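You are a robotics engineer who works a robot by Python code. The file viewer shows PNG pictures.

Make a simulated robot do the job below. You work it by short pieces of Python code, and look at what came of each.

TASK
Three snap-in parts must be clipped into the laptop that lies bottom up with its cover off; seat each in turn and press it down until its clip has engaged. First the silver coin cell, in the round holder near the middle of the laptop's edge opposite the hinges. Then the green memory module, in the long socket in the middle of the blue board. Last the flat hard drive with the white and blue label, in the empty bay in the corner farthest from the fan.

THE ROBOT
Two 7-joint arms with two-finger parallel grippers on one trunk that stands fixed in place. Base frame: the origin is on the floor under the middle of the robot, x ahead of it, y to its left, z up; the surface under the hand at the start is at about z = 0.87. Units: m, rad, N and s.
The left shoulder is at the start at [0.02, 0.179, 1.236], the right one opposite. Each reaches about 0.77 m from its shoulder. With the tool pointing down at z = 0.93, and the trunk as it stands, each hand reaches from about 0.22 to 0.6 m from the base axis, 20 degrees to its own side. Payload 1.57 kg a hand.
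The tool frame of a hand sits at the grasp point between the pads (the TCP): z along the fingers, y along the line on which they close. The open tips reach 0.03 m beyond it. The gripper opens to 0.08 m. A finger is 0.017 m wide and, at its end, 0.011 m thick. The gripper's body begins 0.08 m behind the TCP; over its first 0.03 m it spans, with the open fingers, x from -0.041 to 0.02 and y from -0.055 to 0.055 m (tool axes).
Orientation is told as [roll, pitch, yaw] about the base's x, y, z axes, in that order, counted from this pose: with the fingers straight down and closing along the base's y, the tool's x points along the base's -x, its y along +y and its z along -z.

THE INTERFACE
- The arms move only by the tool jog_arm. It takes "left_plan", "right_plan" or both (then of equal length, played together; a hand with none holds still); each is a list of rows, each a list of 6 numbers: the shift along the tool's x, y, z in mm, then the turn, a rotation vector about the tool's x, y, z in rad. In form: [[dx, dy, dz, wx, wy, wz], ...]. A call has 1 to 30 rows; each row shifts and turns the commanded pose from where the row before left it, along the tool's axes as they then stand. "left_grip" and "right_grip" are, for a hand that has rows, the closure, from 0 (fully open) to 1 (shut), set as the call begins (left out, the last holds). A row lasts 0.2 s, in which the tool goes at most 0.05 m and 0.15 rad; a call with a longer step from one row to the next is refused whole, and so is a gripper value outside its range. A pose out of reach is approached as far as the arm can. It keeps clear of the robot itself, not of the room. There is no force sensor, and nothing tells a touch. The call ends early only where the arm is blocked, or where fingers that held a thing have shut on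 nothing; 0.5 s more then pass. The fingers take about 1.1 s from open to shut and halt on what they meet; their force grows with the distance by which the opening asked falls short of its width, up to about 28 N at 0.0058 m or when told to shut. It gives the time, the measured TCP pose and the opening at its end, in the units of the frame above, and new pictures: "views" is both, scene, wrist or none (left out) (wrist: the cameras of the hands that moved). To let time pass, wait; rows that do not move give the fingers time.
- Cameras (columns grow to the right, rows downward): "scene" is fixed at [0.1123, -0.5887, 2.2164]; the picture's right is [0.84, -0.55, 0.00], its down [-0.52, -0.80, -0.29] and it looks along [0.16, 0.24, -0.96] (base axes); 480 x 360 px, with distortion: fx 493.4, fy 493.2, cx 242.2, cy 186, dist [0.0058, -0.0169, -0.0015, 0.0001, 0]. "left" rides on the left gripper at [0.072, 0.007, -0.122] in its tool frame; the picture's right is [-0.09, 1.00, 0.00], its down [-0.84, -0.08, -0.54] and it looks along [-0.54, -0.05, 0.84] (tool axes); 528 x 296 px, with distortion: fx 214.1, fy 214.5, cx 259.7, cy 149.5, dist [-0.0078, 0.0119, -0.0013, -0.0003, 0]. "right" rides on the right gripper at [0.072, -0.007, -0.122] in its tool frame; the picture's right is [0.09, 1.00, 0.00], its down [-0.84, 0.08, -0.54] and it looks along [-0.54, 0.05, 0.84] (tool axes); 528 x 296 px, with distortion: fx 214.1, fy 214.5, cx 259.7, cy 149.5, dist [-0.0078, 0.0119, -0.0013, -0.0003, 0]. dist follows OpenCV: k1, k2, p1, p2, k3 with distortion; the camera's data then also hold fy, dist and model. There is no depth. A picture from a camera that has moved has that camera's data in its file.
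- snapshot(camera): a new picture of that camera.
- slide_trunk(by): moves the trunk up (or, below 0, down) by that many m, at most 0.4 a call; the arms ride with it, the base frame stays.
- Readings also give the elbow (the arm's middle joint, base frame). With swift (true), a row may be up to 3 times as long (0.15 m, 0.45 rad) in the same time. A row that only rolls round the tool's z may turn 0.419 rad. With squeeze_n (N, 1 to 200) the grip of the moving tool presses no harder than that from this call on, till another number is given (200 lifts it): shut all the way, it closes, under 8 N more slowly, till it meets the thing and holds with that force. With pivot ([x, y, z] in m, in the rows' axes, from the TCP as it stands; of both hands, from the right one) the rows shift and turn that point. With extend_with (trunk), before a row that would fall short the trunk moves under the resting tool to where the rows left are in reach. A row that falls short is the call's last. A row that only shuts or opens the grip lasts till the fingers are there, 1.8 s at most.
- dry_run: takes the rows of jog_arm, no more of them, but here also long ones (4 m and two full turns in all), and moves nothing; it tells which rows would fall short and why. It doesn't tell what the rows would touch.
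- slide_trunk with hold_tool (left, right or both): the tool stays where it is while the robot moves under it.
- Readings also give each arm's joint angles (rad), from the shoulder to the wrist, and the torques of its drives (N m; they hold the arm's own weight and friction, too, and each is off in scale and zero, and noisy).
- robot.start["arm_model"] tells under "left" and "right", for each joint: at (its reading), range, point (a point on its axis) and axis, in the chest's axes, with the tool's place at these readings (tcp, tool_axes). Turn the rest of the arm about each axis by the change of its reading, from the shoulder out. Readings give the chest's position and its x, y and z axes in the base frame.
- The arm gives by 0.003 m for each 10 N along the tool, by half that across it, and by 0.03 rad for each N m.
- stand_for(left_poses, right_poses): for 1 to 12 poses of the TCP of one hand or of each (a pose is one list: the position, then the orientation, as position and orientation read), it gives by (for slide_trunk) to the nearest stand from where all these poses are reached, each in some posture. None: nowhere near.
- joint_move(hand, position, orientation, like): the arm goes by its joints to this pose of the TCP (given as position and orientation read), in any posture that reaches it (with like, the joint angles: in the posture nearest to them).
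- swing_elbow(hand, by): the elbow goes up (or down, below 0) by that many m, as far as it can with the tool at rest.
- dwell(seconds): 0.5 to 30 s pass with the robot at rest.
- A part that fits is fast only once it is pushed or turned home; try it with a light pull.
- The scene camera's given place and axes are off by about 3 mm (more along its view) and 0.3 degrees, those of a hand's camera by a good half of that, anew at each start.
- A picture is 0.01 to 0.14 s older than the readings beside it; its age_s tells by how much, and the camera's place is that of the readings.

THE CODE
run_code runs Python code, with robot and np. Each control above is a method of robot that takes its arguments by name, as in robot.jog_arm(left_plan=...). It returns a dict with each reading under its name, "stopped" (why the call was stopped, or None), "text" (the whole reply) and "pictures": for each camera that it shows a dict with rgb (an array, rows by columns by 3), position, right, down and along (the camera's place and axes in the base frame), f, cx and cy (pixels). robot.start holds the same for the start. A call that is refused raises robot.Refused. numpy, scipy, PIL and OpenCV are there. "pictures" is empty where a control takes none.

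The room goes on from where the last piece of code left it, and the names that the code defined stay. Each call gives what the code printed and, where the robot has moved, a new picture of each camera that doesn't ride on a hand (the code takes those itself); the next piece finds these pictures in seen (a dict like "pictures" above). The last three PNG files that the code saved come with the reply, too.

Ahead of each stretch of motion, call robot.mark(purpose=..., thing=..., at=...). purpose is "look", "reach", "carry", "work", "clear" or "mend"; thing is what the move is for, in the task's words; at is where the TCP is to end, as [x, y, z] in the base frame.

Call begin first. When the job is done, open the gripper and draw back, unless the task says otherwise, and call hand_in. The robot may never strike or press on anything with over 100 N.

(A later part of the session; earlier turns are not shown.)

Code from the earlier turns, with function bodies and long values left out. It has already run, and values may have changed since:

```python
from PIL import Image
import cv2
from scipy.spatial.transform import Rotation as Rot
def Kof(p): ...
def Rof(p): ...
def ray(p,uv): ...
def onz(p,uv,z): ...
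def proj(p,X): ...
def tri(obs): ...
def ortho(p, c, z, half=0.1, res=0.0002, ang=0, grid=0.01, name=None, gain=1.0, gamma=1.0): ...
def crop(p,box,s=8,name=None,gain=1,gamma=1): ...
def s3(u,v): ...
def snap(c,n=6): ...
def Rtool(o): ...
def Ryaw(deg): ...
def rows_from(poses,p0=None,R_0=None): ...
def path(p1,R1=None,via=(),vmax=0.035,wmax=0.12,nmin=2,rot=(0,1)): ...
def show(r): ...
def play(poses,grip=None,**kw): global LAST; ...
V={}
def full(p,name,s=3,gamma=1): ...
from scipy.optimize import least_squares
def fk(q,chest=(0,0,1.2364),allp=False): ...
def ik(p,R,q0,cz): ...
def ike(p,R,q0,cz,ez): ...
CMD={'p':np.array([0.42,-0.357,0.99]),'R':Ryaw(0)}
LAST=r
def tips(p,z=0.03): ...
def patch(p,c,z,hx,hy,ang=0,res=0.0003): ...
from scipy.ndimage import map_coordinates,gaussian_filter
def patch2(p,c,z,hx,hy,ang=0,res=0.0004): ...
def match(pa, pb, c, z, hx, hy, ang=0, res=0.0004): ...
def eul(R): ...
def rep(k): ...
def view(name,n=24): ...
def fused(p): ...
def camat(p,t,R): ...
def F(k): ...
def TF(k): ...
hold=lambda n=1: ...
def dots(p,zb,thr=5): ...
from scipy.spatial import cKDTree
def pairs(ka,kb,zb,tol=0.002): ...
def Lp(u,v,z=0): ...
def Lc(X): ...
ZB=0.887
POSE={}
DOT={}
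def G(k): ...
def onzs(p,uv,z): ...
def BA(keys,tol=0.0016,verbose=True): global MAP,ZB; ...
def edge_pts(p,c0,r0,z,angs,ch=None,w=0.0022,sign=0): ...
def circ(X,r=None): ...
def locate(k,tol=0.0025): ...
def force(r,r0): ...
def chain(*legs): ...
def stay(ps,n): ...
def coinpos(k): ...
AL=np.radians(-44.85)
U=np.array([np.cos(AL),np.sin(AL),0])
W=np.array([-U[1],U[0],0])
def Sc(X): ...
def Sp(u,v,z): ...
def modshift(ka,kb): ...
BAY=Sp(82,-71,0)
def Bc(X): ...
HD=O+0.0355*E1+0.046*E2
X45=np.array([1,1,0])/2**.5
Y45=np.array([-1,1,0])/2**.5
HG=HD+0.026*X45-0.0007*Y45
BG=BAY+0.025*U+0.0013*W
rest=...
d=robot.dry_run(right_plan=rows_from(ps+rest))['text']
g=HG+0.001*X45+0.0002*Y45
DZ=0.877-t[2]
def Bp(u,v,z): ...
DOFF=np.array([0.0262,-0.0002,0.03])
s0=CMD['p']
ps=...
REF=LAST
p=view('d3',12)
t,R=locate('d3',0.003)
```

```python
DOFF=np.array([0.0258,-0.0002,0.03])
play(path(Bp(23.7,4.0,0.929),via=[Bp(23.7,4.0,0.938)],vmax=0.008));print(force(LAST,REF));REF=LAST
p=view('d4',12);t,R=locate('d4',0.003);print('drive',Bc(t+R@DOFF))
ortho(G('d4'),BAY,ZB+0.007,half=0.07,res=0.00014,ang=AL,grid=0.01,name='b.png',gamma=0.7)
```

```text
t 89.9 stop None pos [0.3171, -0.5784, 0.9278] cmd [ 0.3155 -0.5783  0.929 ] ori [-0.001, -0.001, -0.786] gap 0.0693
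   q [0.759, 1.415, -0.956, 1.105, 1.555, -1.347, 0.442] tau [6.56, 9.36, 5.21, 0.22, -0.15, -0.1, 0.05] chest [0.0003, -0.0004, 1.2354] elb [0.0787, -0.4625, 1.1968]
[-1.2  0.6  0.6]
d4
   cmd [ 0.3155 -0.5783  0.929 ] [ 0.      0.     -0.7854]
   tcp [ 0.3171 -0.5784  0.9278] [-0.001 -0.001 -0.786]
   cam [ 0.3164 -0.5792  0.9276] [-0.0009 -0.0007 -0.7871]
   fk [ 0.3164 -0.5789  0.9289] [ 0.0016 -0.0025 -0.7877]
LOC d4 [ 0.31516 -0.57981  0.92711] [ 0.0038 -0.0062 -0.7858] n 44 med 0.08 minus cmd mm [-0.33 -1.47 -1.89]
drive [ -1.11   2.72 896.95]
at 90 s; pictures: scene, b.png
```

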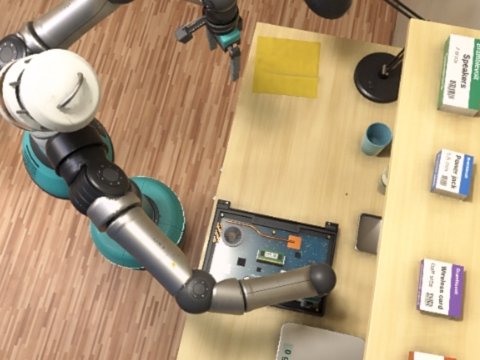

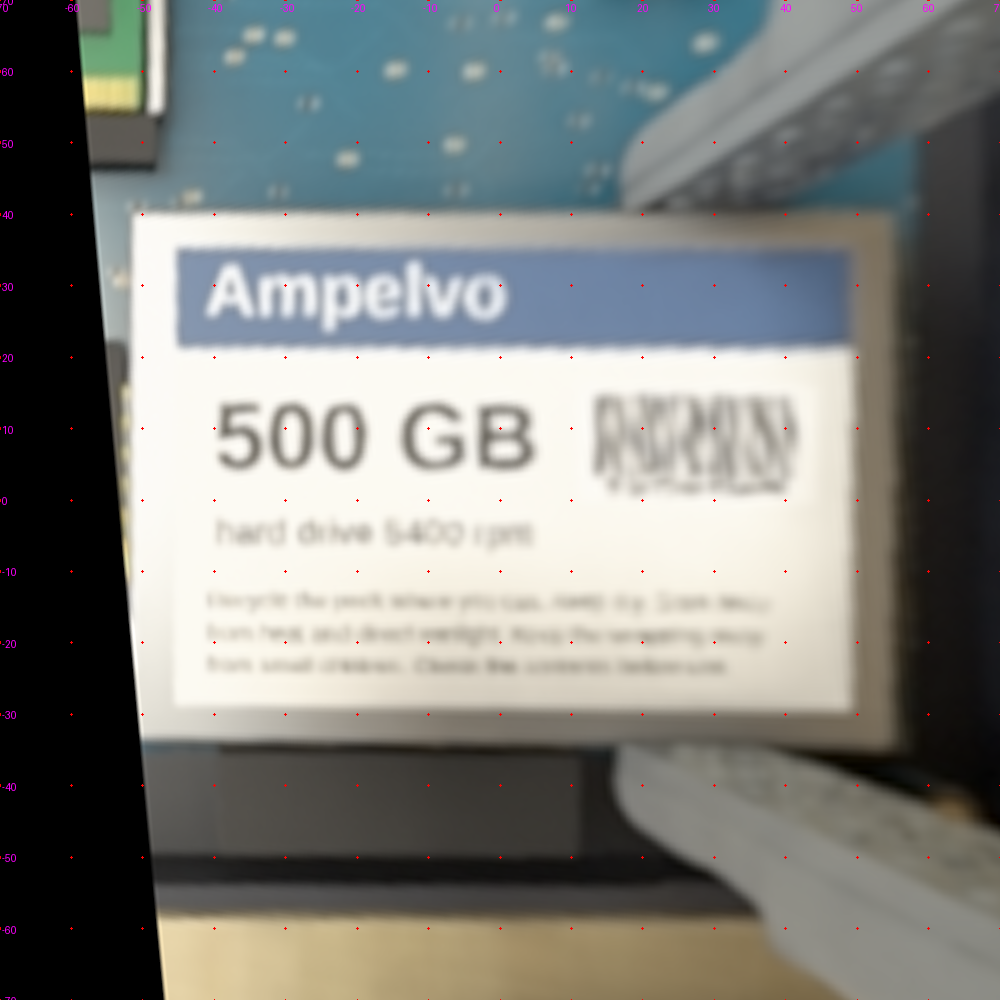

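```python
play(path(Bp(24.6,3.3,0.9193),via=[Bp(24.6,3.3,0.927)],vmax=0.004));print(force(LAST,REF))
p=view('d5',12);t,R=locate('d5',0.003);print('drive',Bc(t+R@DOFF))
ortho(G('d5'),BAY,ZB+0.007,half=0.07,res=0.00014,ang=AL,grid=0.01,name='b.png',gamma=0.7)
for u in(-0.05,0.0):print(match(TF('d3'),TF('d5'),(u,0.008),DZ,0.016,0.016)[2:])
```

```text
t 91.0 stop None pos [0.316, -0.5798, 0.9193] cmd [ 0.3156 -0.5795  0.9193] ori [-0.001, 0.001, -0.786] gap 0.0693
   q [0.745, 1.4, -0.962, 1.082, 1.557, -1.326, 0.428] tau [5.91, 9.64, 5.0, 0.07, -0.03, 0.05, 0.06] chest [0.0003, -0.0004, 1.2354] elb [0.0803, -0.4623, 1.1939]
[0.5 0.5 0.8]
d5
   cmd [ 0.3156 -0.5795  0.9193] [ 0.      0.     -0.7854]
   tcp [ 0.316  -0.5798  0.9193] [-0.001  0.001 -0.786]
   cam [ 0.3158 -0.5803  0.9187] [ 0.0003  0.0002 -0.7855]
   fk [ 0.3156 -0.5802  0.919 ] [ 0.0004 -0.0013 -0.7856]
LOC d5 [ 0.31485 -0.58161  0.91865] [-0.0008 -0.0004 -0.7818] n 46 med 0.13 minus cmd mm [-0.78 -2.14 -0.65]
drive [ -0.23   0.98 888.64]
(np.float64(0.9999252840749753), array([0.00008516, 0.00354711]))
(np.float64(0.9997108565083969), array([0.00002209, 0.0049374 ]))
at 91 s; pictures: scene, b.png
```

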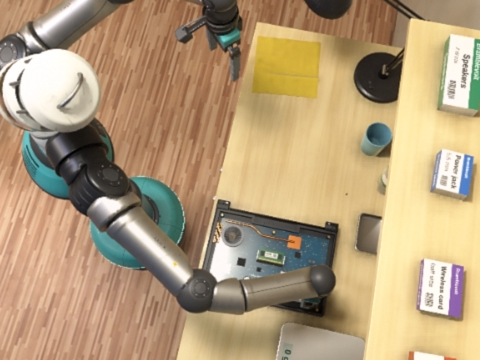

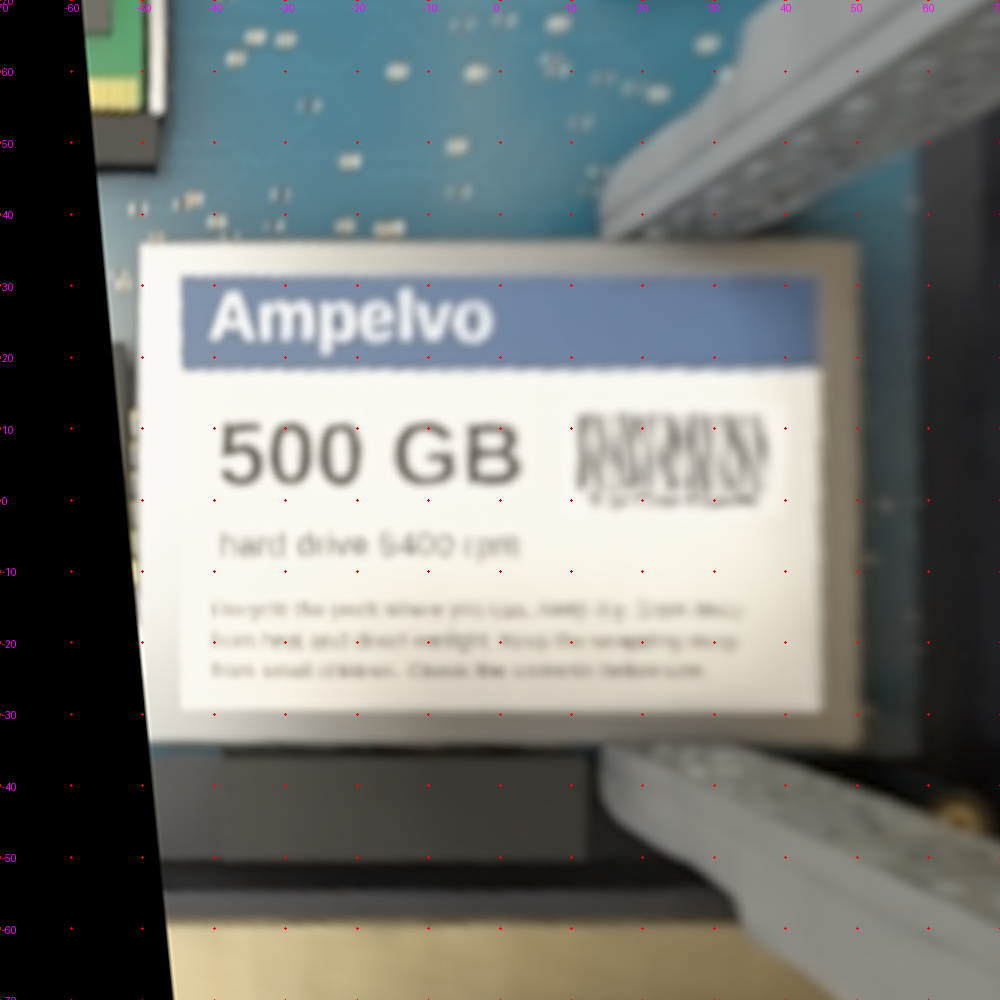

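```python
Rm=CMD['R']
robot.mark(purpose='clear',thing='flat hard drive',at=[float(x) for x in Bp(25,1.5,0.934)])
play(hold(3)+path(Bp(24.6,3.3,0.935),vmax=0.008),grip=0.05)
p=view('d6',12);t,R=locate('d6',0.003);print('hand',Bc(t))
ortho(G('d6'),BAY,ZB+0.007,half=0.07,res=0.00014,ang=AL,grid=0.01,name='a.png',gamma=0.7)
def dshift(ka,kb):
    out={}
    for n,(u,v,hx,hy,z) in dict(left=(-26,12,16,16,0.8953),right=(30,25,18,8,0.8953),board=(-25,60,18,16,ZB)).items():
        q,d=match(G(ka),G(kb),Bp(u,v,0),z,hx/1000,hy/1000,AL,res=0.0003)[2:];out[n]=d;print(n,round(q,3),np.round([d@U[:2],d@W[:2]],2))
    return out
o=dshift('d5','d6')
if np.linalg.norm(o['left'])<1.0:
    robot.mark(purpose='work',thing='flat hard drive',at=[float(x) for x in Bp(0,1,0.9253)])
    ps=path(Bp(-1,2.2,0.926),via=[Bp(-1,2.2,0.937)],vmax=0.008)+[(Bp(-1,2.2,z),Rm) for z in(0.921,0.916,0.912,0.911,0.911,0.911)]
    play(ps,grip=0.65);print(force(LAST,REF))
    p=view('d7',6);t,R=locate('d7',0.003);print('hand',Bc(t))
    ortho(G('d7'),BAY,ZB+0.007,half=0.07,res=0.00014,ang=AL,grid=0.01,name='b.png',gamma=0.7)
    dshift('d6','d7')
```

```text
t 92.7 stop None pos [0.3155, -0.5796, 0.935] cmd [ 0.3156 -0.5795  0.935 ] ori [-0.001, -0.001, -0.786] gap 0.0763
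   q [0.763, 1.426, -0.946, 1.114, 1.553, -1.363, 0.442] tau [5.97, 9.69, 5.05, -0.28, 0.02, -0.05, -0.05] chest [0.0001, -0.0003, 1.2355] elb [0.0765, -0.4643, 1.2008]
d6
   cmd [ 0.3156 -0.5795  0.935 ] [ 0.      0.     -0.7854]
   tcp [ 0.3155 -0.5796  0.935 ] [-0.001 -0.001 -0.786]
   cam [ 0.3143 -0.5797  0.9338] [ 0.0002 -0.0022 -0.7853]
   fk [ 0.315  -0.5803  0.9358] [-0.0003 -0.0029 -0.7871]
LOC d6 [ 0.31473 -0.58092  0.9343 ] [ 0.0009 -0.0005 -0.7813] n 52 med 0.121 minus cmd mm [-0.9  -1.45 -0.7 ]
hand [ 24.98   1.64 934.3 ]
left 0.985 [-0.06 -0.04]
right 0.987 [-1.1  -0.16]
board 0.988 [0.1  0.02]
t 95.0 stop None pos [0.2966, -0.5631, 0.9236] cmd [ 0.2967 -0.5622  0.911 ] ori [0.0, -0.004, -0.789] gap 0.0293
   q [0.67, 1.511, -0.984, 1.262, 1.623, -1.257, 0.517] tau [-0.4, 3.41, -0.79, -0.21, -0.43, 0.87, 0.08] chest [-0.0013, 0.0016, 1.2361] elb [0.0595, -0.4693, 1.2158]
[-1.2  3.7 25. ]
d7
   cmd [ 0.2967 -0.5622  0.911 ] [ 0.      0.     -0.7854]
   tcp [ 0.2966 -0.5631  0.9236] [-0.    -0.004 -0.789]
   cam [ 0.2957 -0.5637  0.9237] [ 0.0017 -0.0041 -0.787 ]
   fk [ 0.2972 -0.5646  0.9228] [ 0.0012 -0.0009 -0.7896]
LOC d7 [ 0.29537 -0.56433  0.92349] [ 0.0021 -0.0065 -0.7855] n 58 med 0.111 minus cmd mm [-1.34 -2.14 12.49]
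hand [ -0.44  -0.26 923.49]
left 0.986 [-0.3  -0.23]
right 0.818 [ 0.8  -0.74]
board 0.968 [-0.24 -0.06]
at 95 s; pictures: scene, a.png, b.png
```

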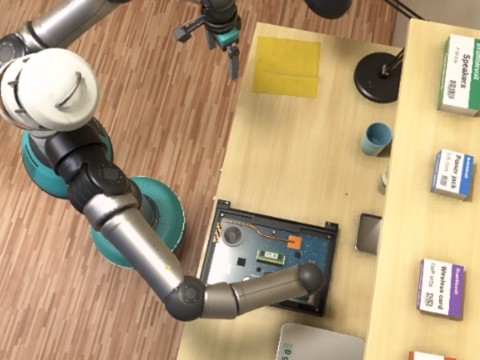

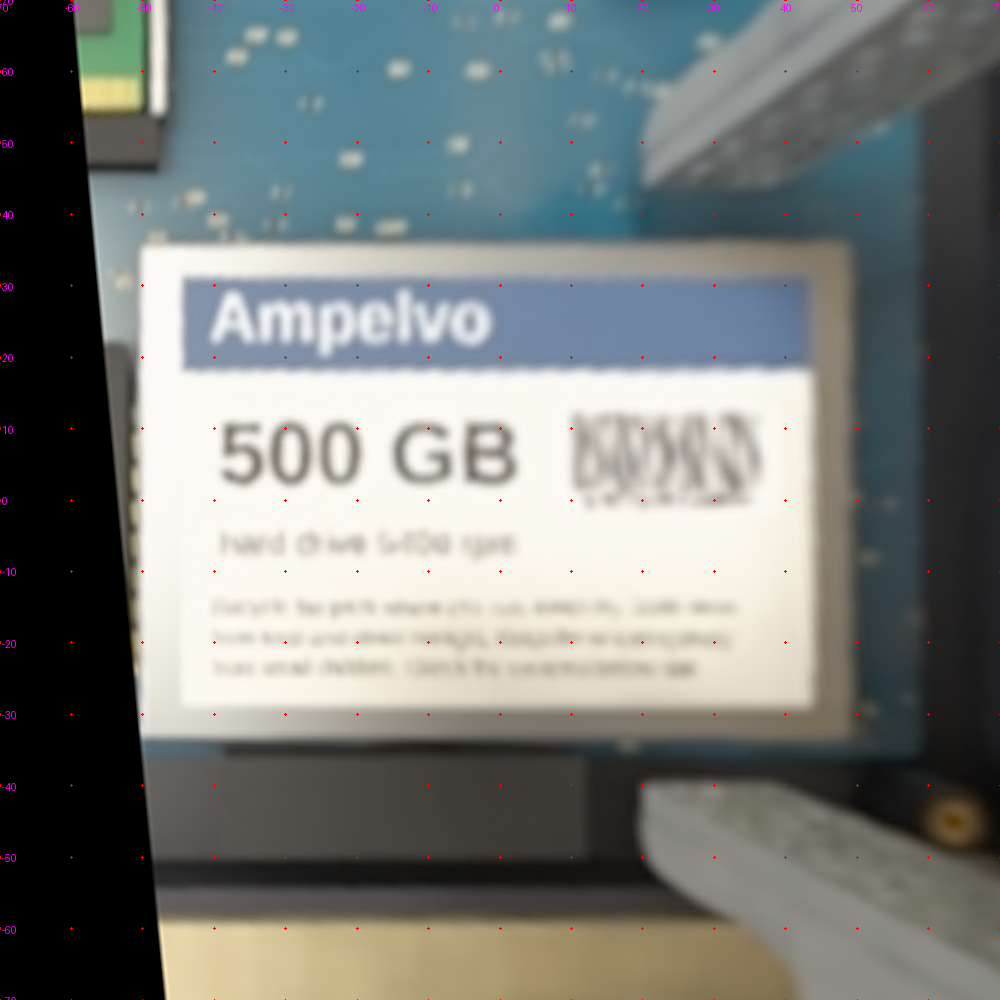

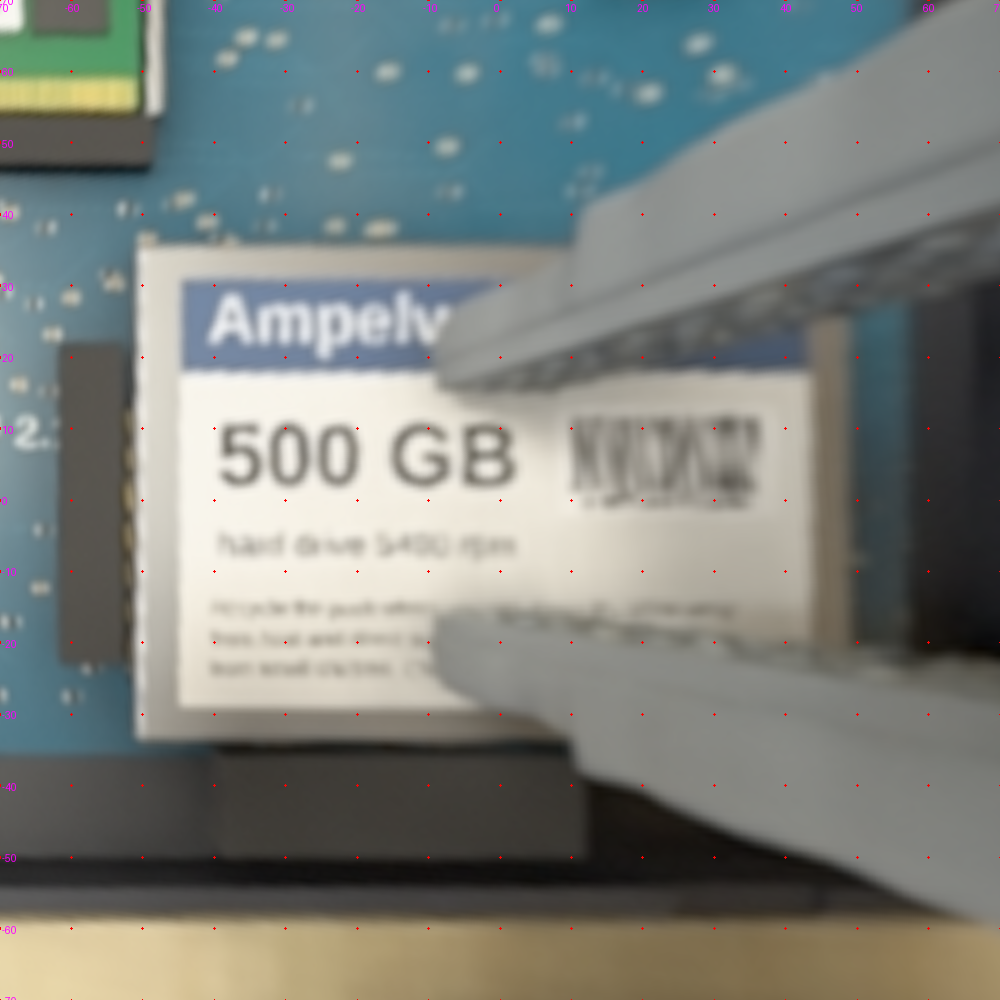

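```python
play([(Bp(-1,2.0,z),Rm) for z in(0.908,0.906,0.906,0.906)]);print(force(LAST,REF))
p=view('d8',6);t,R=locate('d8',0.003);print('hand',Bc(t));dshift('d7','d8')
play(path(Bp(-1,1.6,0.934),vmax=0.009));print(force(LAST,REF))
p=view('d9',16);t,R=locate('d9',0.003);print('hand',Bc(t));
def dshift(ka,kb):
    out={}
    for n,(u,v,hx,hy,z) in dict(left=(-28,12,16,16,0.8937),right=(24,3,16,9,0.8937),board=(-25,60,18,16,ZB)).items():
        q,d=match(G(ka),G(kb),Bp(u,v,0),z,hx/1000,hy/1000,AL,res=0.0003)[2:];out[n]=d;print(ka,kb,n,round(q,3),np.round([d@U[:2],d@W[:2]],2))
    return out
dshift('d6','d9');dshift('d8','d9')
ortho(G('d9'),BAY,0.8937,half=0.07,res=0.00014,ang=AL,grid=0.01,name='b.png',gamma=0.7)
```

```text
t 95.9 stop None pos [0.2966, -0.5632, 0.9236] cmd [ 0.2966 -0.5623  0.906 ] ori [0.0, -0.006, -0.791] gap 0.0293
   q [0.67, 1.51, -0.984, 1.257, 1.623, -1.257, 0.513] tau [-2.13, 1.24, -2.17, -0.56, -0.59, 1.14, 0.13] chest [-0.003, 0.0025, 1.2357] elb [0.0577, -0.4681, 1.2153]
[-2.6  5.2 32.8]
d8
   cmd [ 0.2966 -0.5623  0.906 ] [ 0.      0.     -0.7854]
   tcp [ 0.2966 -0.5632  0.9236] [ 0.    -0.006 -0.791]
   cam [ 0.2958 -0.5637  0.9237] [ 0.0019 -0.005  -0.7878]
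   fk [ 0.2969 -0.5658  0.9226] [ 0.0006 -0.0013 -0.7898]
LOC d8 [ 0.29556 -0.56442  0.92345] [ 0.0018 -0.0059 -0.7862] n 58 med 0.13 minus cmd mm [-1.   -2.08 17.45]
hand [ -0.24  -0.18 923.45]
left 1.0 [0.19 0.09]
right 0.999 [0.12 0.03]
board 0.994 [0.03 0.07]
t 97.1 stop None pos [0.2956, -0.5631, 0.9351] cmd [ 0.2963 -0.5626  0.934 ] ori [-0.005, 0.001, -0.786] gap 0.0281
   q [0.677, 1.536, -0.97, 1.299, 1.621, -1.283, 0.534] tau [5.06, 10.12, 4.88, 0.1, 0.09, 0.04, 0.04] chest [-0.0001, 0.001, 1.2356] elb [0.0551, -0.4692, 1.2203]
[1.9 0.4 0.6]
d9
   cmd [ 0.2963 -0.5626  0.934 ] [ 0.      0.     -0.7854]
   tcp [ 0.2956 -0.5631  0.9351] [-0.005  0.001 -0.786]
   cam [ 0.2962 -0.5619  0.9342] [-0.0022 -0.0027 -0.7869]
   fk [ 0.2957 -0.5622  0.9351] [-0.0036 -0.0005 -0.7869]
LOC d9 [ 0.29522 -0.56348  0.93374] [ 0.0005 -0.0018 -0.7838] n 59 med 0.092 minus cmd mm [-1.07 -0.85 -0.26]
hand [ -1.15   0.24 933.74]
d6 d9 left 0.991 [ 0.22 -0.26]
d6 d9 right 0.701 [ 0.25 -0.36]
d6 d9 board 0.968 [-0.16 -0.08]
d8 d9 left 0.99 [ 0.04 -0.15]
d8 d9 right 0.766 [-0.12 -0.34]
d8 d9 board 0.975 [ 0.02 -0.09]
at 97 s; pictures: scene, b.png
```

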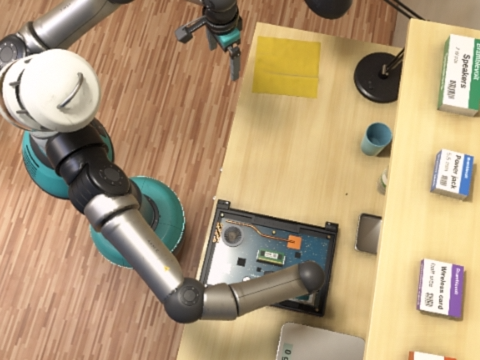

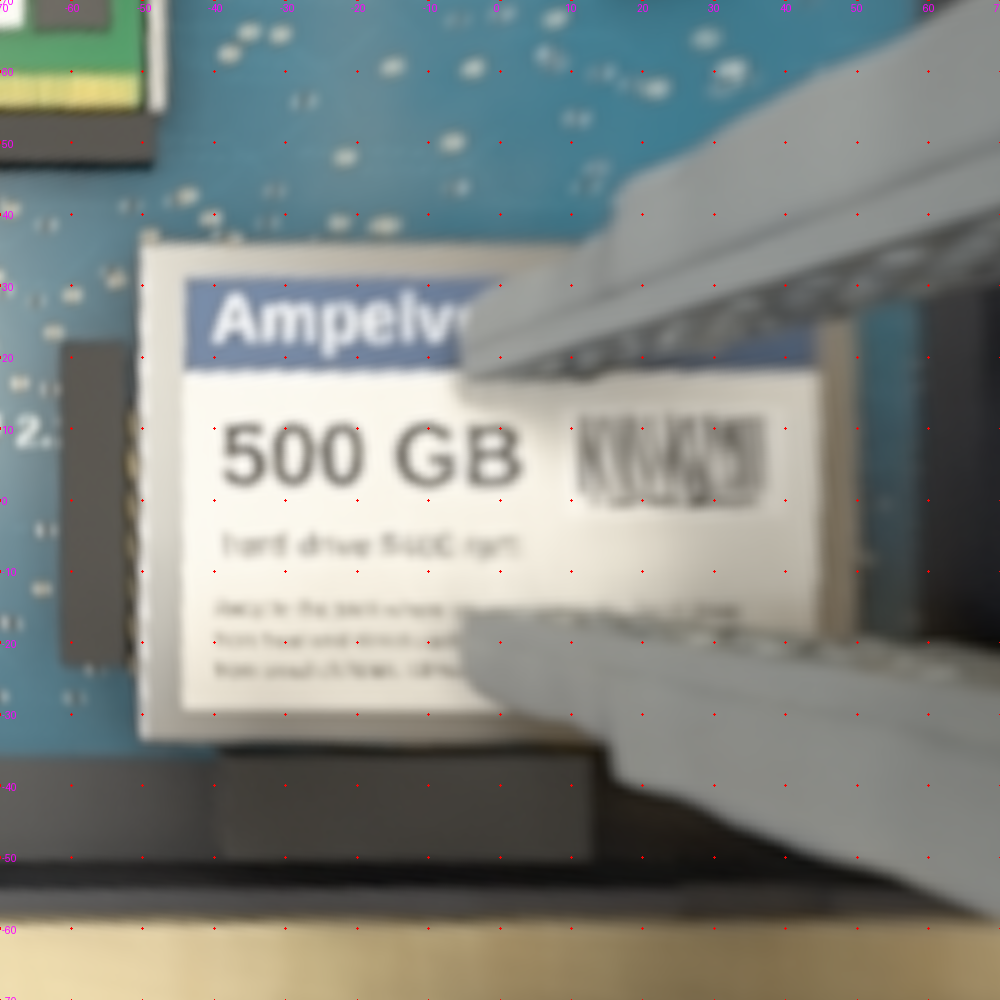

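```python
p=view('d9',40);locate('d9',0.003)
ims=[np.array(ortho(G(k),Bp(-52,-3,0),0.890,half=0.04,res=0.0001,ang=AL,grid=0.005,gamma=0.55))[:,[*range(0,22),*range(230,570)]] for k in('d9','d8')]
ims+=[np.array(ortho(c,HD-0.051*X45+0.0005*Y45,0.872,half=0.04,res=0.0001,ang=np.radians(45),grid=0.005,gamma=0.55))[:,[*range(0,22),*range(230,570)]] for c in(G('m6'),F('m2'))]
Image.fromarray(np.hstack(ims)).save('a.png')
full(p,'b.png',gamma=0.7)
```

```text
d9
   cmd [ 0.2963 -0.5626  0.934 ] [ 0.      0.     -0.7854]
   tcp [ 0.2956 -0.5631  0.9351] [-0.005  0.001 -0.786]
   cam [ 0.2962 -0.5619  0.9342] [-0.0022 -0.0027 -0.7869]
   fk [ 0.2957 -0.5622  0.9351] [-0.0036 -0.0005 -0.7869]
LOC d9 [ 0.29522 -0.56347  0.93374] [ 0.0005 -0.0019 -0.7838] n 59 med 0.089 minus cmd mm [-1.07 -0.85 -0.26]
at 97 s; pictures: a.png, b.png
```

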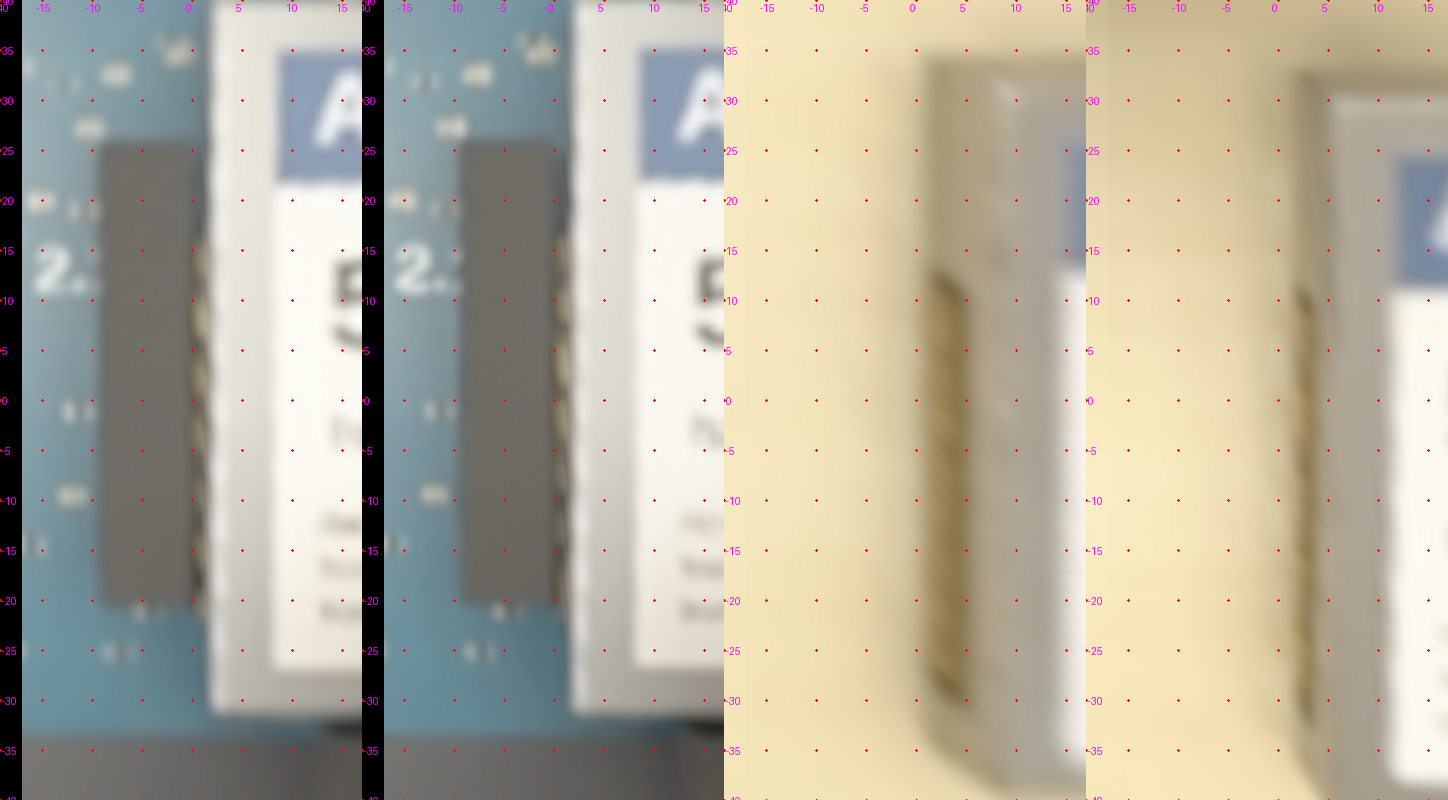

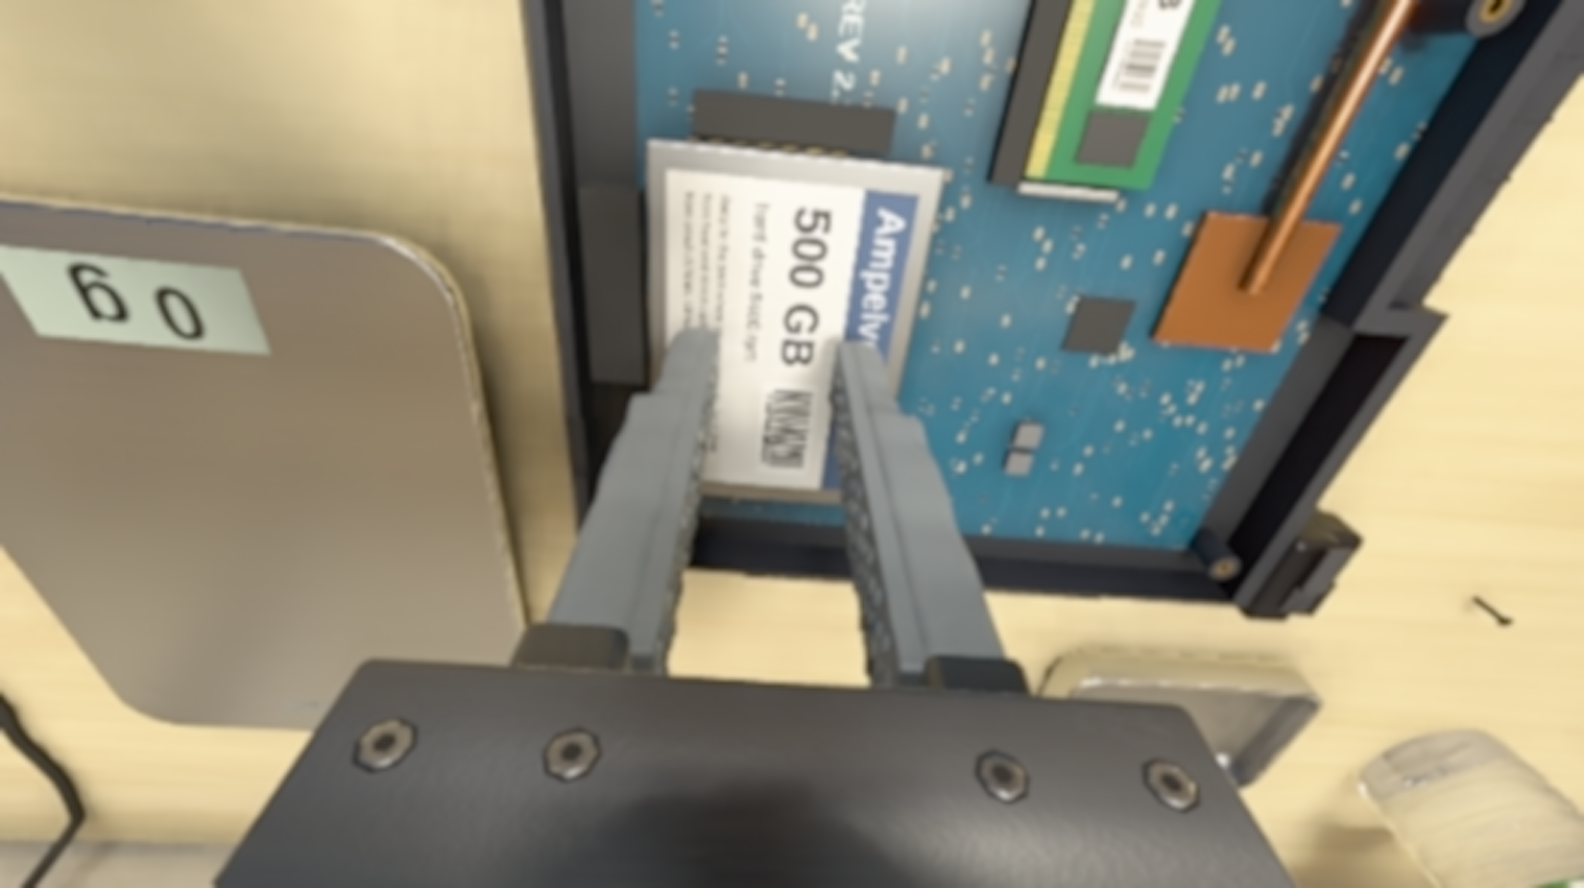

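```python
robot.mark(purpose='work',thing='flat hard drive',at=[float(x) for x in Bp(0,6,0.9236)])
play([(Bp(-0.8,v,z),Rm) for v,z in((1.6,0.929),(1.6,0.9245),(1.6,0.9222),(3,0.922),(5,0.922),(6.8,0.922),(7.8,0.922))]);print(force(LAST,REF))
p=view('d10',10);t,R=locate('d10',0.003);print('hand',Bc(t));
ortho(G('d10'),BAY,0.8937,half=0.07,res=0.00014,ang=AL,grid=0.01,name='b.png',gamma=0.7)
def dpose(k,ref='d9'):
    out=[]
    for (u,v,hx,hy,z) in((-30,10,15,16,0.8937),(24,5,16,8,0.8937),(-25,62,18,14,ZB)):
        res=0.0002
        T=patch2(G(ref),Bp(u,v,0),z,hx/1000,hy/1000,AL,res).astype(np.float32);S=patch2(G(k),Bp(u,v,0),z,hx/1000+0.012,hy/1000+0.012,AL,res).astype(np.float32)
        hp=lambda x:x-gaussian_filter(x,15)
        m=cv2.matchTemplate(hp(S),hp(T),cv2.TM_CCOEFF_NORMED);j,i=np.unravel_index(m[1:-1,1:-1].argmax(),m[1:-1,1:-1].shape);j+=1;i+=1
        dx=0.5*(m[j,i-1]-m[j,i+1])/(m[j,i-1]+m[j,i+1]-2*m[j,i]);dy=0.5*(m[j-1,i]-m[j+1,i])/(m[j-1,i]+m[j+1,i]-2*m[j,i])
        out.append((round(float(m[j,i]),2),round(float(i+dx-60)*0.2,2),round(-float(j+dy-60)*0.2,2)))
    print(k,'left/right/board',out)
for k in('d6','d7','d8','d10'):dpose(k)
```

```text
t 98.8 stop None pos [0.3001, -0.5608, 0.9237] cmd [ 0.3008 -0.5584  0.922 ] ori [-0.004, 0.0, -0.788] gap 0.0279
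   q [0.67, 1.508, -0.974, 1.272, 1.611, -1.267, 0.532] tau [4.88, 6.79, 4.39, 0.57, 0.28, 0.46, 0.11] chest [-0.0006, 0.0005, 1.235] elb [0.06, -0.4658, 1.2113]
[-1.9 -0.3  6.9]
d10
   cmd [ 0.3008 -0.5584  0.922 ] [ 0.      0.     -0.7854]
   tcp [ 0.3001 -0.5608  0.9237] [-0.004  0.    -0.788]
   cam [ 0.299  -0.5606  0.9245] [-0.0037 -0.002  -0.7868]
   fk [ 0.2992 -0.562   0.9243] [-0.0023 -0.0011 -0.7901]
LOC d10 [ 0.29796 -0.56238  0.92366] [-0.0007 -0.0034 -0.7846] n 59 med 0.098 minus cmd mm [-2.84 -4.01  1.66]
hand [  0.01   2.95 923.66]
d6 left/right/board [(0.97, -0.23, 0.23), (0.65, -0.29, 0.53), (0.96, 0.14, 0.08)]
d7 left/right/board [(0.97, -0.25, 0.05), (0.73, -0.03, 0.29), (0.96, -0.04, 0.02)]
d8 left/right/board [(0.97, -0.06, 0.13), (0.72, 0.11, 0.34), (0.96, -0.02, 0.09)]
d10 left/right/board [(0.97, 0.37, 1.53), (0.77, 0.63, 1.56), (0.96, -0.04, 0.04)]
at 99 s; pictures: scene, b.png
```

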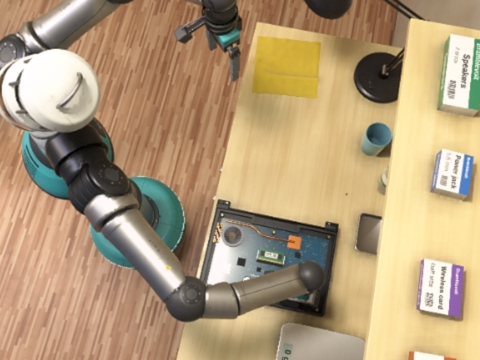

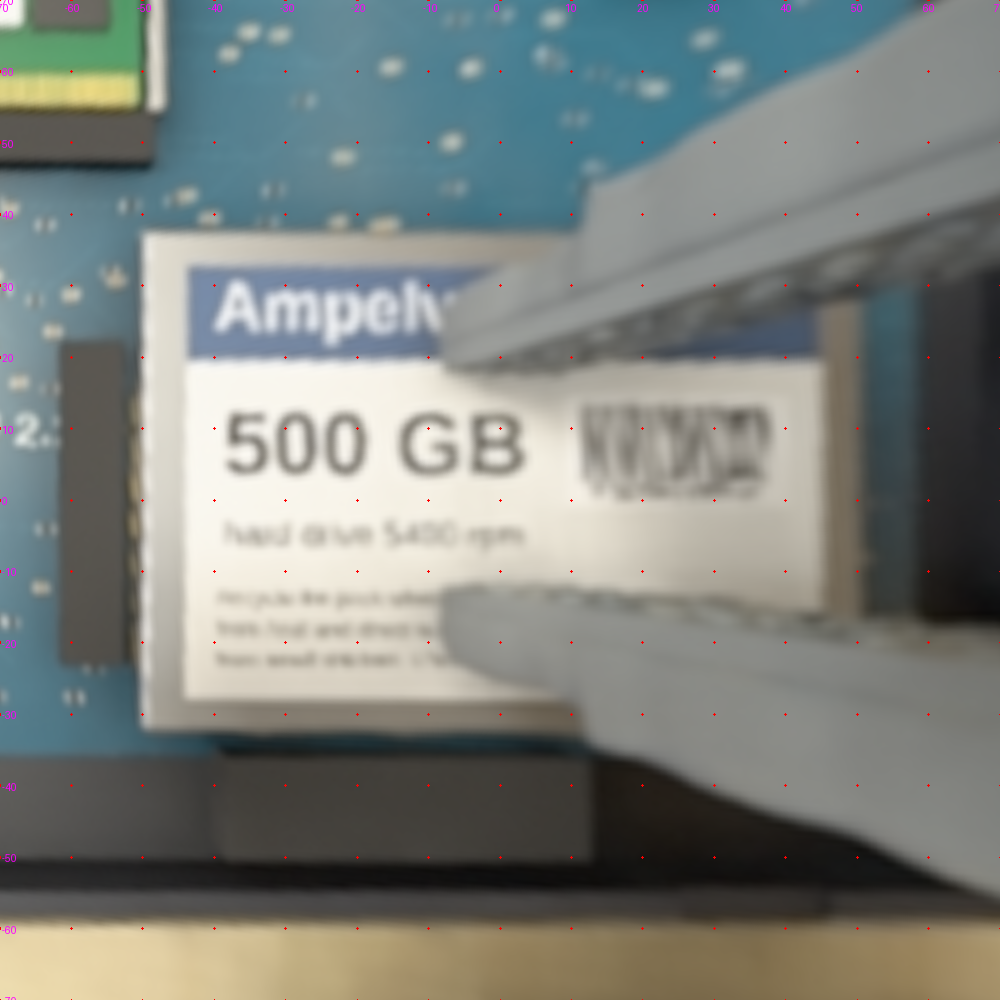

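```python
play([(Bp(-1.2,9.8,0.9221),Rm),(Bp(-1.6,11.6,0.9222),Rm)]);print(force(LAST,REF))
p=view('d11',10);t,R=locate('d11',0.003);print('hand',Bc(t));dpose('d11')
ortho(G('d11'),BAY,0.8937,half=0.07,res=0.00014,ang=AL,grid=0.01,name='b.png',gamma=0.7)
```

```text
t 99.6 stop None pos [0.3012, -0.5573, 0.9248] cmd [ 0.3029 -0.5551  0.9222] ori [-0.004, -0.002, -0.788] gap 0.0282
   q [0.672, 1.506, -0.972, 1.286, 1.602, -1.271, 0.548] tau [4.61, 7.61, 4.33, 0.84, 0.19, 0.28, 0.04] chest [-0.0003, 0.0005, 1.235] elb [0.0586, -0.4694, 1.2122]
[-0.3 -0.8  5.2]
d11
   cmd [ 0.3029 -0.5551  0.9222] [ 0.      0.     -0.7854]
   tcp [ 0.3012 -0.5573  0.9248] [-0.004 -0.002 -0.788]
   cam [ 0.3028 -0.5581  0.9246] [-0.0032 -0.0035 -0.7876]
   fk [ 0.301  -0.5583  0.9245] [-0.0044 -0.0012 -0.7889]
LOC d11 [ 0.30038 -0.55886  0.92387] [-0.0022 -0.0036 -0.7856] n 54 med 0.112 minus cmd mm [-2.53 -3.75  1.67]
hand [ -0.75   7.15 923.87]
d11 left/right/board [(0.97, -0.08, 4.62), (0.78, 0.17, 4.48), (0.96, -0.0, 0.09)]
at 100 s; pictures: scene, b.png
```

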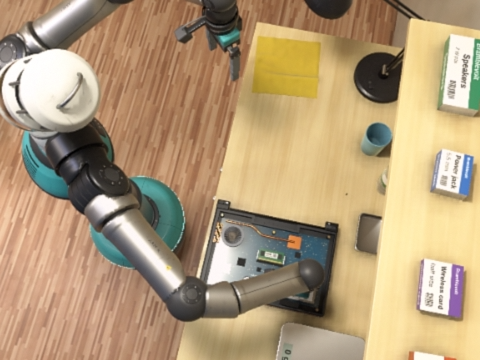

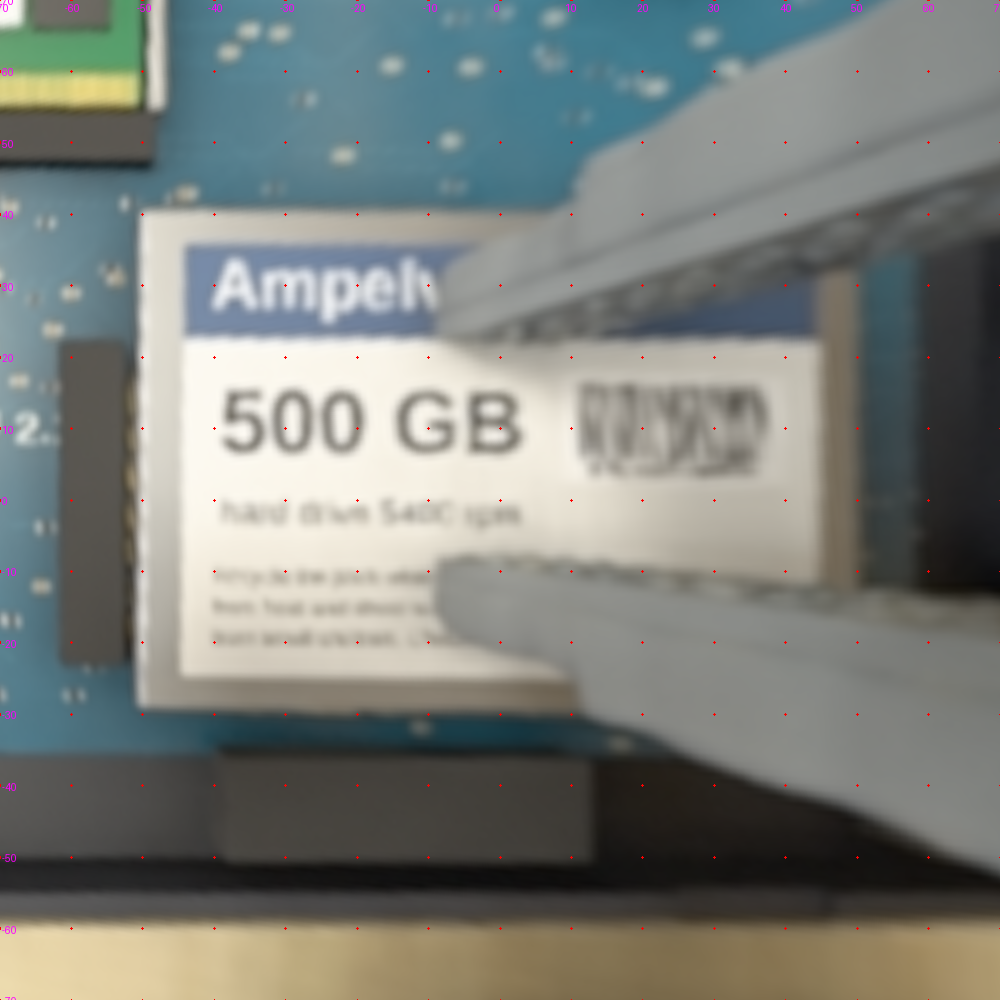

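```python
play([(Bp(-1.8,v,z),Rm) for v,z in((12.5,0.9222),(12.0,0.921),(10.5,0.916),(10,0.911),(10,0.907),(10,0.9065),(10,0.9065),(10,0.9065))]);print(force(LAST,REF))
p=view('d12',4);t,R=locate('d12',0.003);print('hand',Bc(t));dpose('d12')
play(path(Bp(-1.5,9.6,0.934),vmax=0.009));print(force(LAST,REF))
p=view('d13',16);t,R=locate('d13',0.003);print('hand',Bc(t));dpose('d13')
ortho(G('d13'),BAY,0.8937,half=0.07,res=0.00014,ang=AL,grid=0.01,name='b.png',gamma=0.7)
```

```text
t 101.2 stop None pos [0.3008, -0.556, 0.9233] cmd [ 0.3016 -0.5561  0.9065] ori [0.001, -0.006, -0.787] gap 0.028
   q [0.67, 1.496, -0.967, 1.271, 1.602, -1.269, 0.539] tau [-2.77, -0.4, -2.55, 0.09, -0.11, 1.51, 0.06] chest [-0.0021, 0.0027, 1.2365] elb [0.061, -0.4666, 1.2086]
[-4.   3.5 35.7]
d12
   cmd [ 0.3016 -0.5561  0.9065] [ 0.      0.     -0.7854]
   tcp [ 0.3008 -0.556   0.9233] [ 0.001 -0.006 -0.787]
   cam [ 0.3023 -0.5577  0.9233] [-0.0004 -0.0052 -0.7868]
   fk [ 0.3031 -0.5589  0.9226] [ 0.0009 -0.002  -0.7883]
LOC d12 [ 0.30088 -0.55786  0.92408] [-0.0004 -0.007  -0.7847] n 55 med 0.133 minus cmd mm [-0.76 -1.76 17.58]
hand [ -1.1    8.21 924.08]
d12 left/right/board [(0.97, -0.27, 5.69), (0.78, 0.11, 5.59), (0.96, -0.03, 0.06)]
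t 102.3 stop None pos [0.3006, -0.5574, 0.9323] cmd [ 0.3016 -0.5566  0.934 ] ori [-0.003, 0.002, -0.788] gap 0.0283
   q [0.675, 1.518, -0.955, 1.302, 1.604, -1.293, 0.552] tau [5.65, 10.13, 5.32, -0.17, 0.02, -0.02, 0.04] chest [0.0001, -0.0007, 1.2367] elb [0.0565, -0.4718, 1.2165]
[ 1.1  0.8 -0.1]
d13
   cmd [ 0.3016 -0.5566  0.934 ] [ 0.      0.     -0.7854]
   tcp [ 0.3006 -0.5574  0.9323] [-0.003  0.002 -0.788]
   cam [ 0.3021 -0.5566  0.9325] [-0.0029 -0.0018 -0.7835]
   fk [ 0.3011 -0.5568  0.9332] [-0.0027  0.0012 -0.7865]
LOC d13 [ 0.30057 -0.55777  0.93279] [-0.0016 -0.0015 -0.7829] n 57 med 0.148 minus cmd mm [-1.   -1.17 -1.21]
hand [ -1.38   8.07 932.79]
d13 left/right/board [(0.98, -0.24, 5.67), (0.76, 0.08, 5.89), (0.97, -0.01, 0.07)]
at 102 s; pictures: scene, b.png
```

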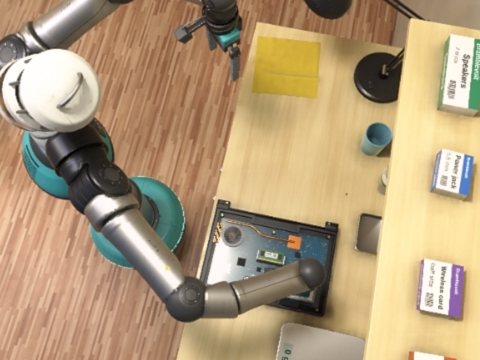

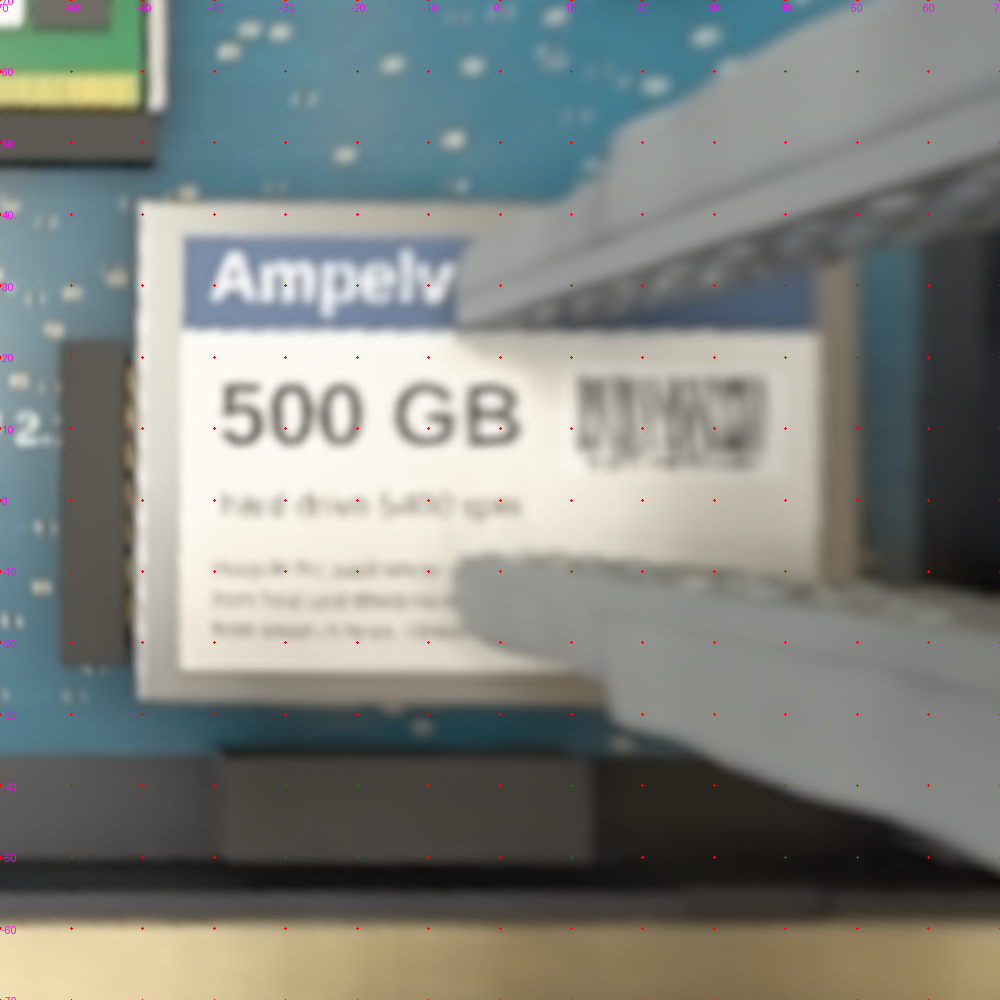

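```python
def edge_line(c,along,fixed,rng,z,ch,sign,w=2.0):
    g=c['rgb'].astype(float)@np.array(ch,float);out=[]
    for s in rng:
        tt=np.linspace(fixed-w,fixed+w,81)
        X=np.array([Bp(s,x,z) if along=='u' else Bp(x,s,z) for x in tt]);uv=proj(c,X)
        v=map_coordinates(g,[uv[:,1],uv[:,0]],order=3);d=np.clip(np.gradient(v)*sign,0,None)**2
        out.append((d*tt).sum()/d.sum())
    k=np.polyfit(rng-np.mean(rng),out,1);return round(np.degrees(k[0]),2),round(k[1],2)
def relpose(k,ref):
    # pose of view k from the dots as seen in view ref only
    Xr=onzs(G(ref),DOT[ref],ZB);d,i=cKDTree(Xr).query(onzs(G(k),DOT[k],ZB));ok=d<0.0007;t0,Rr=POSE[k]
    cam=lambda x:camat(V[k],t0+x[:3]/1000,Rot.from_rotvec(x[3:]/1000).as_matrix()@Rr)
    s=least_squares(lambda x:(proj(cam(x),Xr[i[ok]])-DOT[k][ok]).ravel()/0.15,np.zeros(6),loss='cauchy');return cam(s.x),ok.sum()
for k,dv in(('d7',0),('d8',0.1),('d9',0),('d10',1.5),('d11',4.6),('d12',5.7),('d13',5.7)):
    c,n=relpose(k,'d10');v0=1+dv;z=0.895
    a=edge_line(c,'u',v0+17.1,np.arange(-42,-12,0.5),z,[1,0,0],-1);b=edge_line(c,'u',v0-30.3,np.arange(-42,-8,0.5),z,[1,1,1],1)
    e=edge_line(c,'v',-50.4,np.arange(v0-32,v0+32,0.5),z,[1,0,0],1);f=edge_line(c,'v',44,np.arange(v0-16,v0+14,0.5),z,[1,1,1],-1);g=edge_line(c,'v',-44.5,np.arange(v0-27,v0+14,0.5),z,[1,1,1],1)
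    cn=edge_line(c,'v',-61.5,np.arange(-21,20,0.5),z-0.001,[0,0,1],-1)
    print(k,n,'tcp z',round(c['tcp'][2]*1000,2),'blue',a,'low',b,'w',round(a[1]-b[1],2),'end',e,'lab',g,'far',f,'len',round(f[1]-g[1],2),'conn',cn)
```

```text
d7 95 tcp z 923.52 blue (np.float64(-0.06), np.float64(17.96)) low (np.float64(-0.25), np.float64(-29.01)) w 46.97 end (np.float64(0.22), np.float64(-50.98)) lab (np.float64(0.12), np.float64(-44.93)) far (np.float64(-0.17), np.float64(43.47)) len 88.4 conn (np.float64(0.18), np.float64(-61.99))
d8 96 tcp z 923.5 blue (np.float64(-0.09), np.float64(17.95)) low (np.float64(-0.31), np.float64(-29.01)) w 46.96 end (np.float64(0.27), np.float64(-50.87)) lab (np.float64(0.17), np.float64(-44.8)) far (np.float64(-0.06), np.float64(43.59)) len 88.39 conn (np.float64(0.17), np.float64(-62.01))
d9 94 tcp z 933.91 blue (np.float64(-0.11), np.float64(17.92)) low (np.float64(-0.23), np.float64(-29.15)) w 47.07 end (np.float64(0.27), np.float64(-50.9)) lab (np.float64(0.15), np.float64(-44.84)) far (np.float64(0.61), np.float64(43.65)) len 88.49 conn (np.float64(0.14), np.float64(-61.99))
d10 123 tcp z 923.66 blue (np.float64(-0.14), np.float64(19.44)) low (np.float64(-0.16), np.float64(-27.63)) w 47.07 end (np.float64(0.36), np.float64(-50.47)) lab (np.float64(0.18), np.float64(-44.38)) far (np.float64(-0.02), np.float64(44.05)) len 88.43 conn (np.float64(0.2), np.float64(-61.96))
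d11 94 tcp z 923.93 blue (np.float64(-0.26), np.float64(22.48)) low (np.float64(-0.43), np.float64(-24.59)) w 47.07 end (np.float64(0.48), np.float64(-50.96)) lab (np.float64(0.36), np.float64(-44.91)) far (np.float64(0.14), np.float64(43.7)) len 88.61 conn (np.float64(0.19), np.float64(-62.01))
d12 97 tcp z 924.04 blue (np.float64(-0.24), np.float64(23.58)) low (np.float64(-0.51), np.float64(-23.55)) w 47.13 end (np.float64(0.43), np.float64(-51.14)) lab (np.float64(0.29), np.float64(-45.11)) far (np.float64(0.02), np.float64(43.61)) len 88.72 conn (np.float64(0.15), np.float64(-62.0))
d13 93 tcp z 932.67 blue (np.float64(-0.28), np.float64(23.55)) low (np.float64(-0.36), np.float64(-23.68)) w 47.23 end (np.float64(0.42), np.float64(-51.17)) lab (np.float64(0.25), np.float64(-45.16)) far (np.float64(0.55), np.float64(43.51)) len 88.67 conn (np.float64(0.16), np.float64(-61.96))
at 102 s; pictures: none, as the robot has not moved
```

```python
robot.mark(purpose='work',thing='flat hard drive',at=[float(x) for x in Bp(4,8,0.924)])
play([(Bp(u,9.2,z),Rm) for u,z in((-1.5,0.929),(-1.5,0.925),(-1.5,0.9232),(0.5,0.923),(3,0.923),(5,0.923))]);print(force(LAST,REF))
p=view('d14',8);t,R=locate('d14',0.003);print('hand',Bc(t));dpose('d14','d13')
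ortho(G('d14'),BAY,0.8937,half=0.07,res=0.00014,ang=AL,grid=0.01,name='b.png',gamma=0.7)
```

```text
t 103.8 stop None pos [0.3056, -0.5611, 0.924] cmd [ 0.3059 -0.5615  0.923 ] ori [0.001, 0.003, -0.786] gap 0.0283
   q [0.677, 1.48, -0.953, 1.244, 1.593, -1.293, 0.522] tau [5.19, 9.15, 4.68, -0.79, -0.52, 0.69, 0.01] chest [-0.0001, -0.0004, 1.2368] elb [0.0627, -0.4679, 1.2092]
[-1.6  3.7  5.2]
d14
   cmd [ 0.3059 -0.5615  0.923 ] [ 0.      0.     -0.7854]
   tcp [ 0.3056 -0.5611  0.924 ] [ 0.001  0.003 -0.786]
   cam [ 0.3045 -0.5619  0.9238] [-0.0027 -0.     -0.7841]
   fk [ 0.305  -0.5611  0.9239] [-0.0008  0.0044 -0.7855]
LOC d14 [ 0.3044  -0.5621   0.92404] [ 0.0012  0.0009 -0.7829] n 54 med 0.112 minus cmd mm [-1.5  -0.64  1.04]
hand [  4.38   7.69 924.04]
d14 left/right/board [(0.97, -0.09, 0.01), (0.75, -0.26, -0.02), (0.97, 0.05, 0.01)]
at 104 s; pictures: scene, b.png
```

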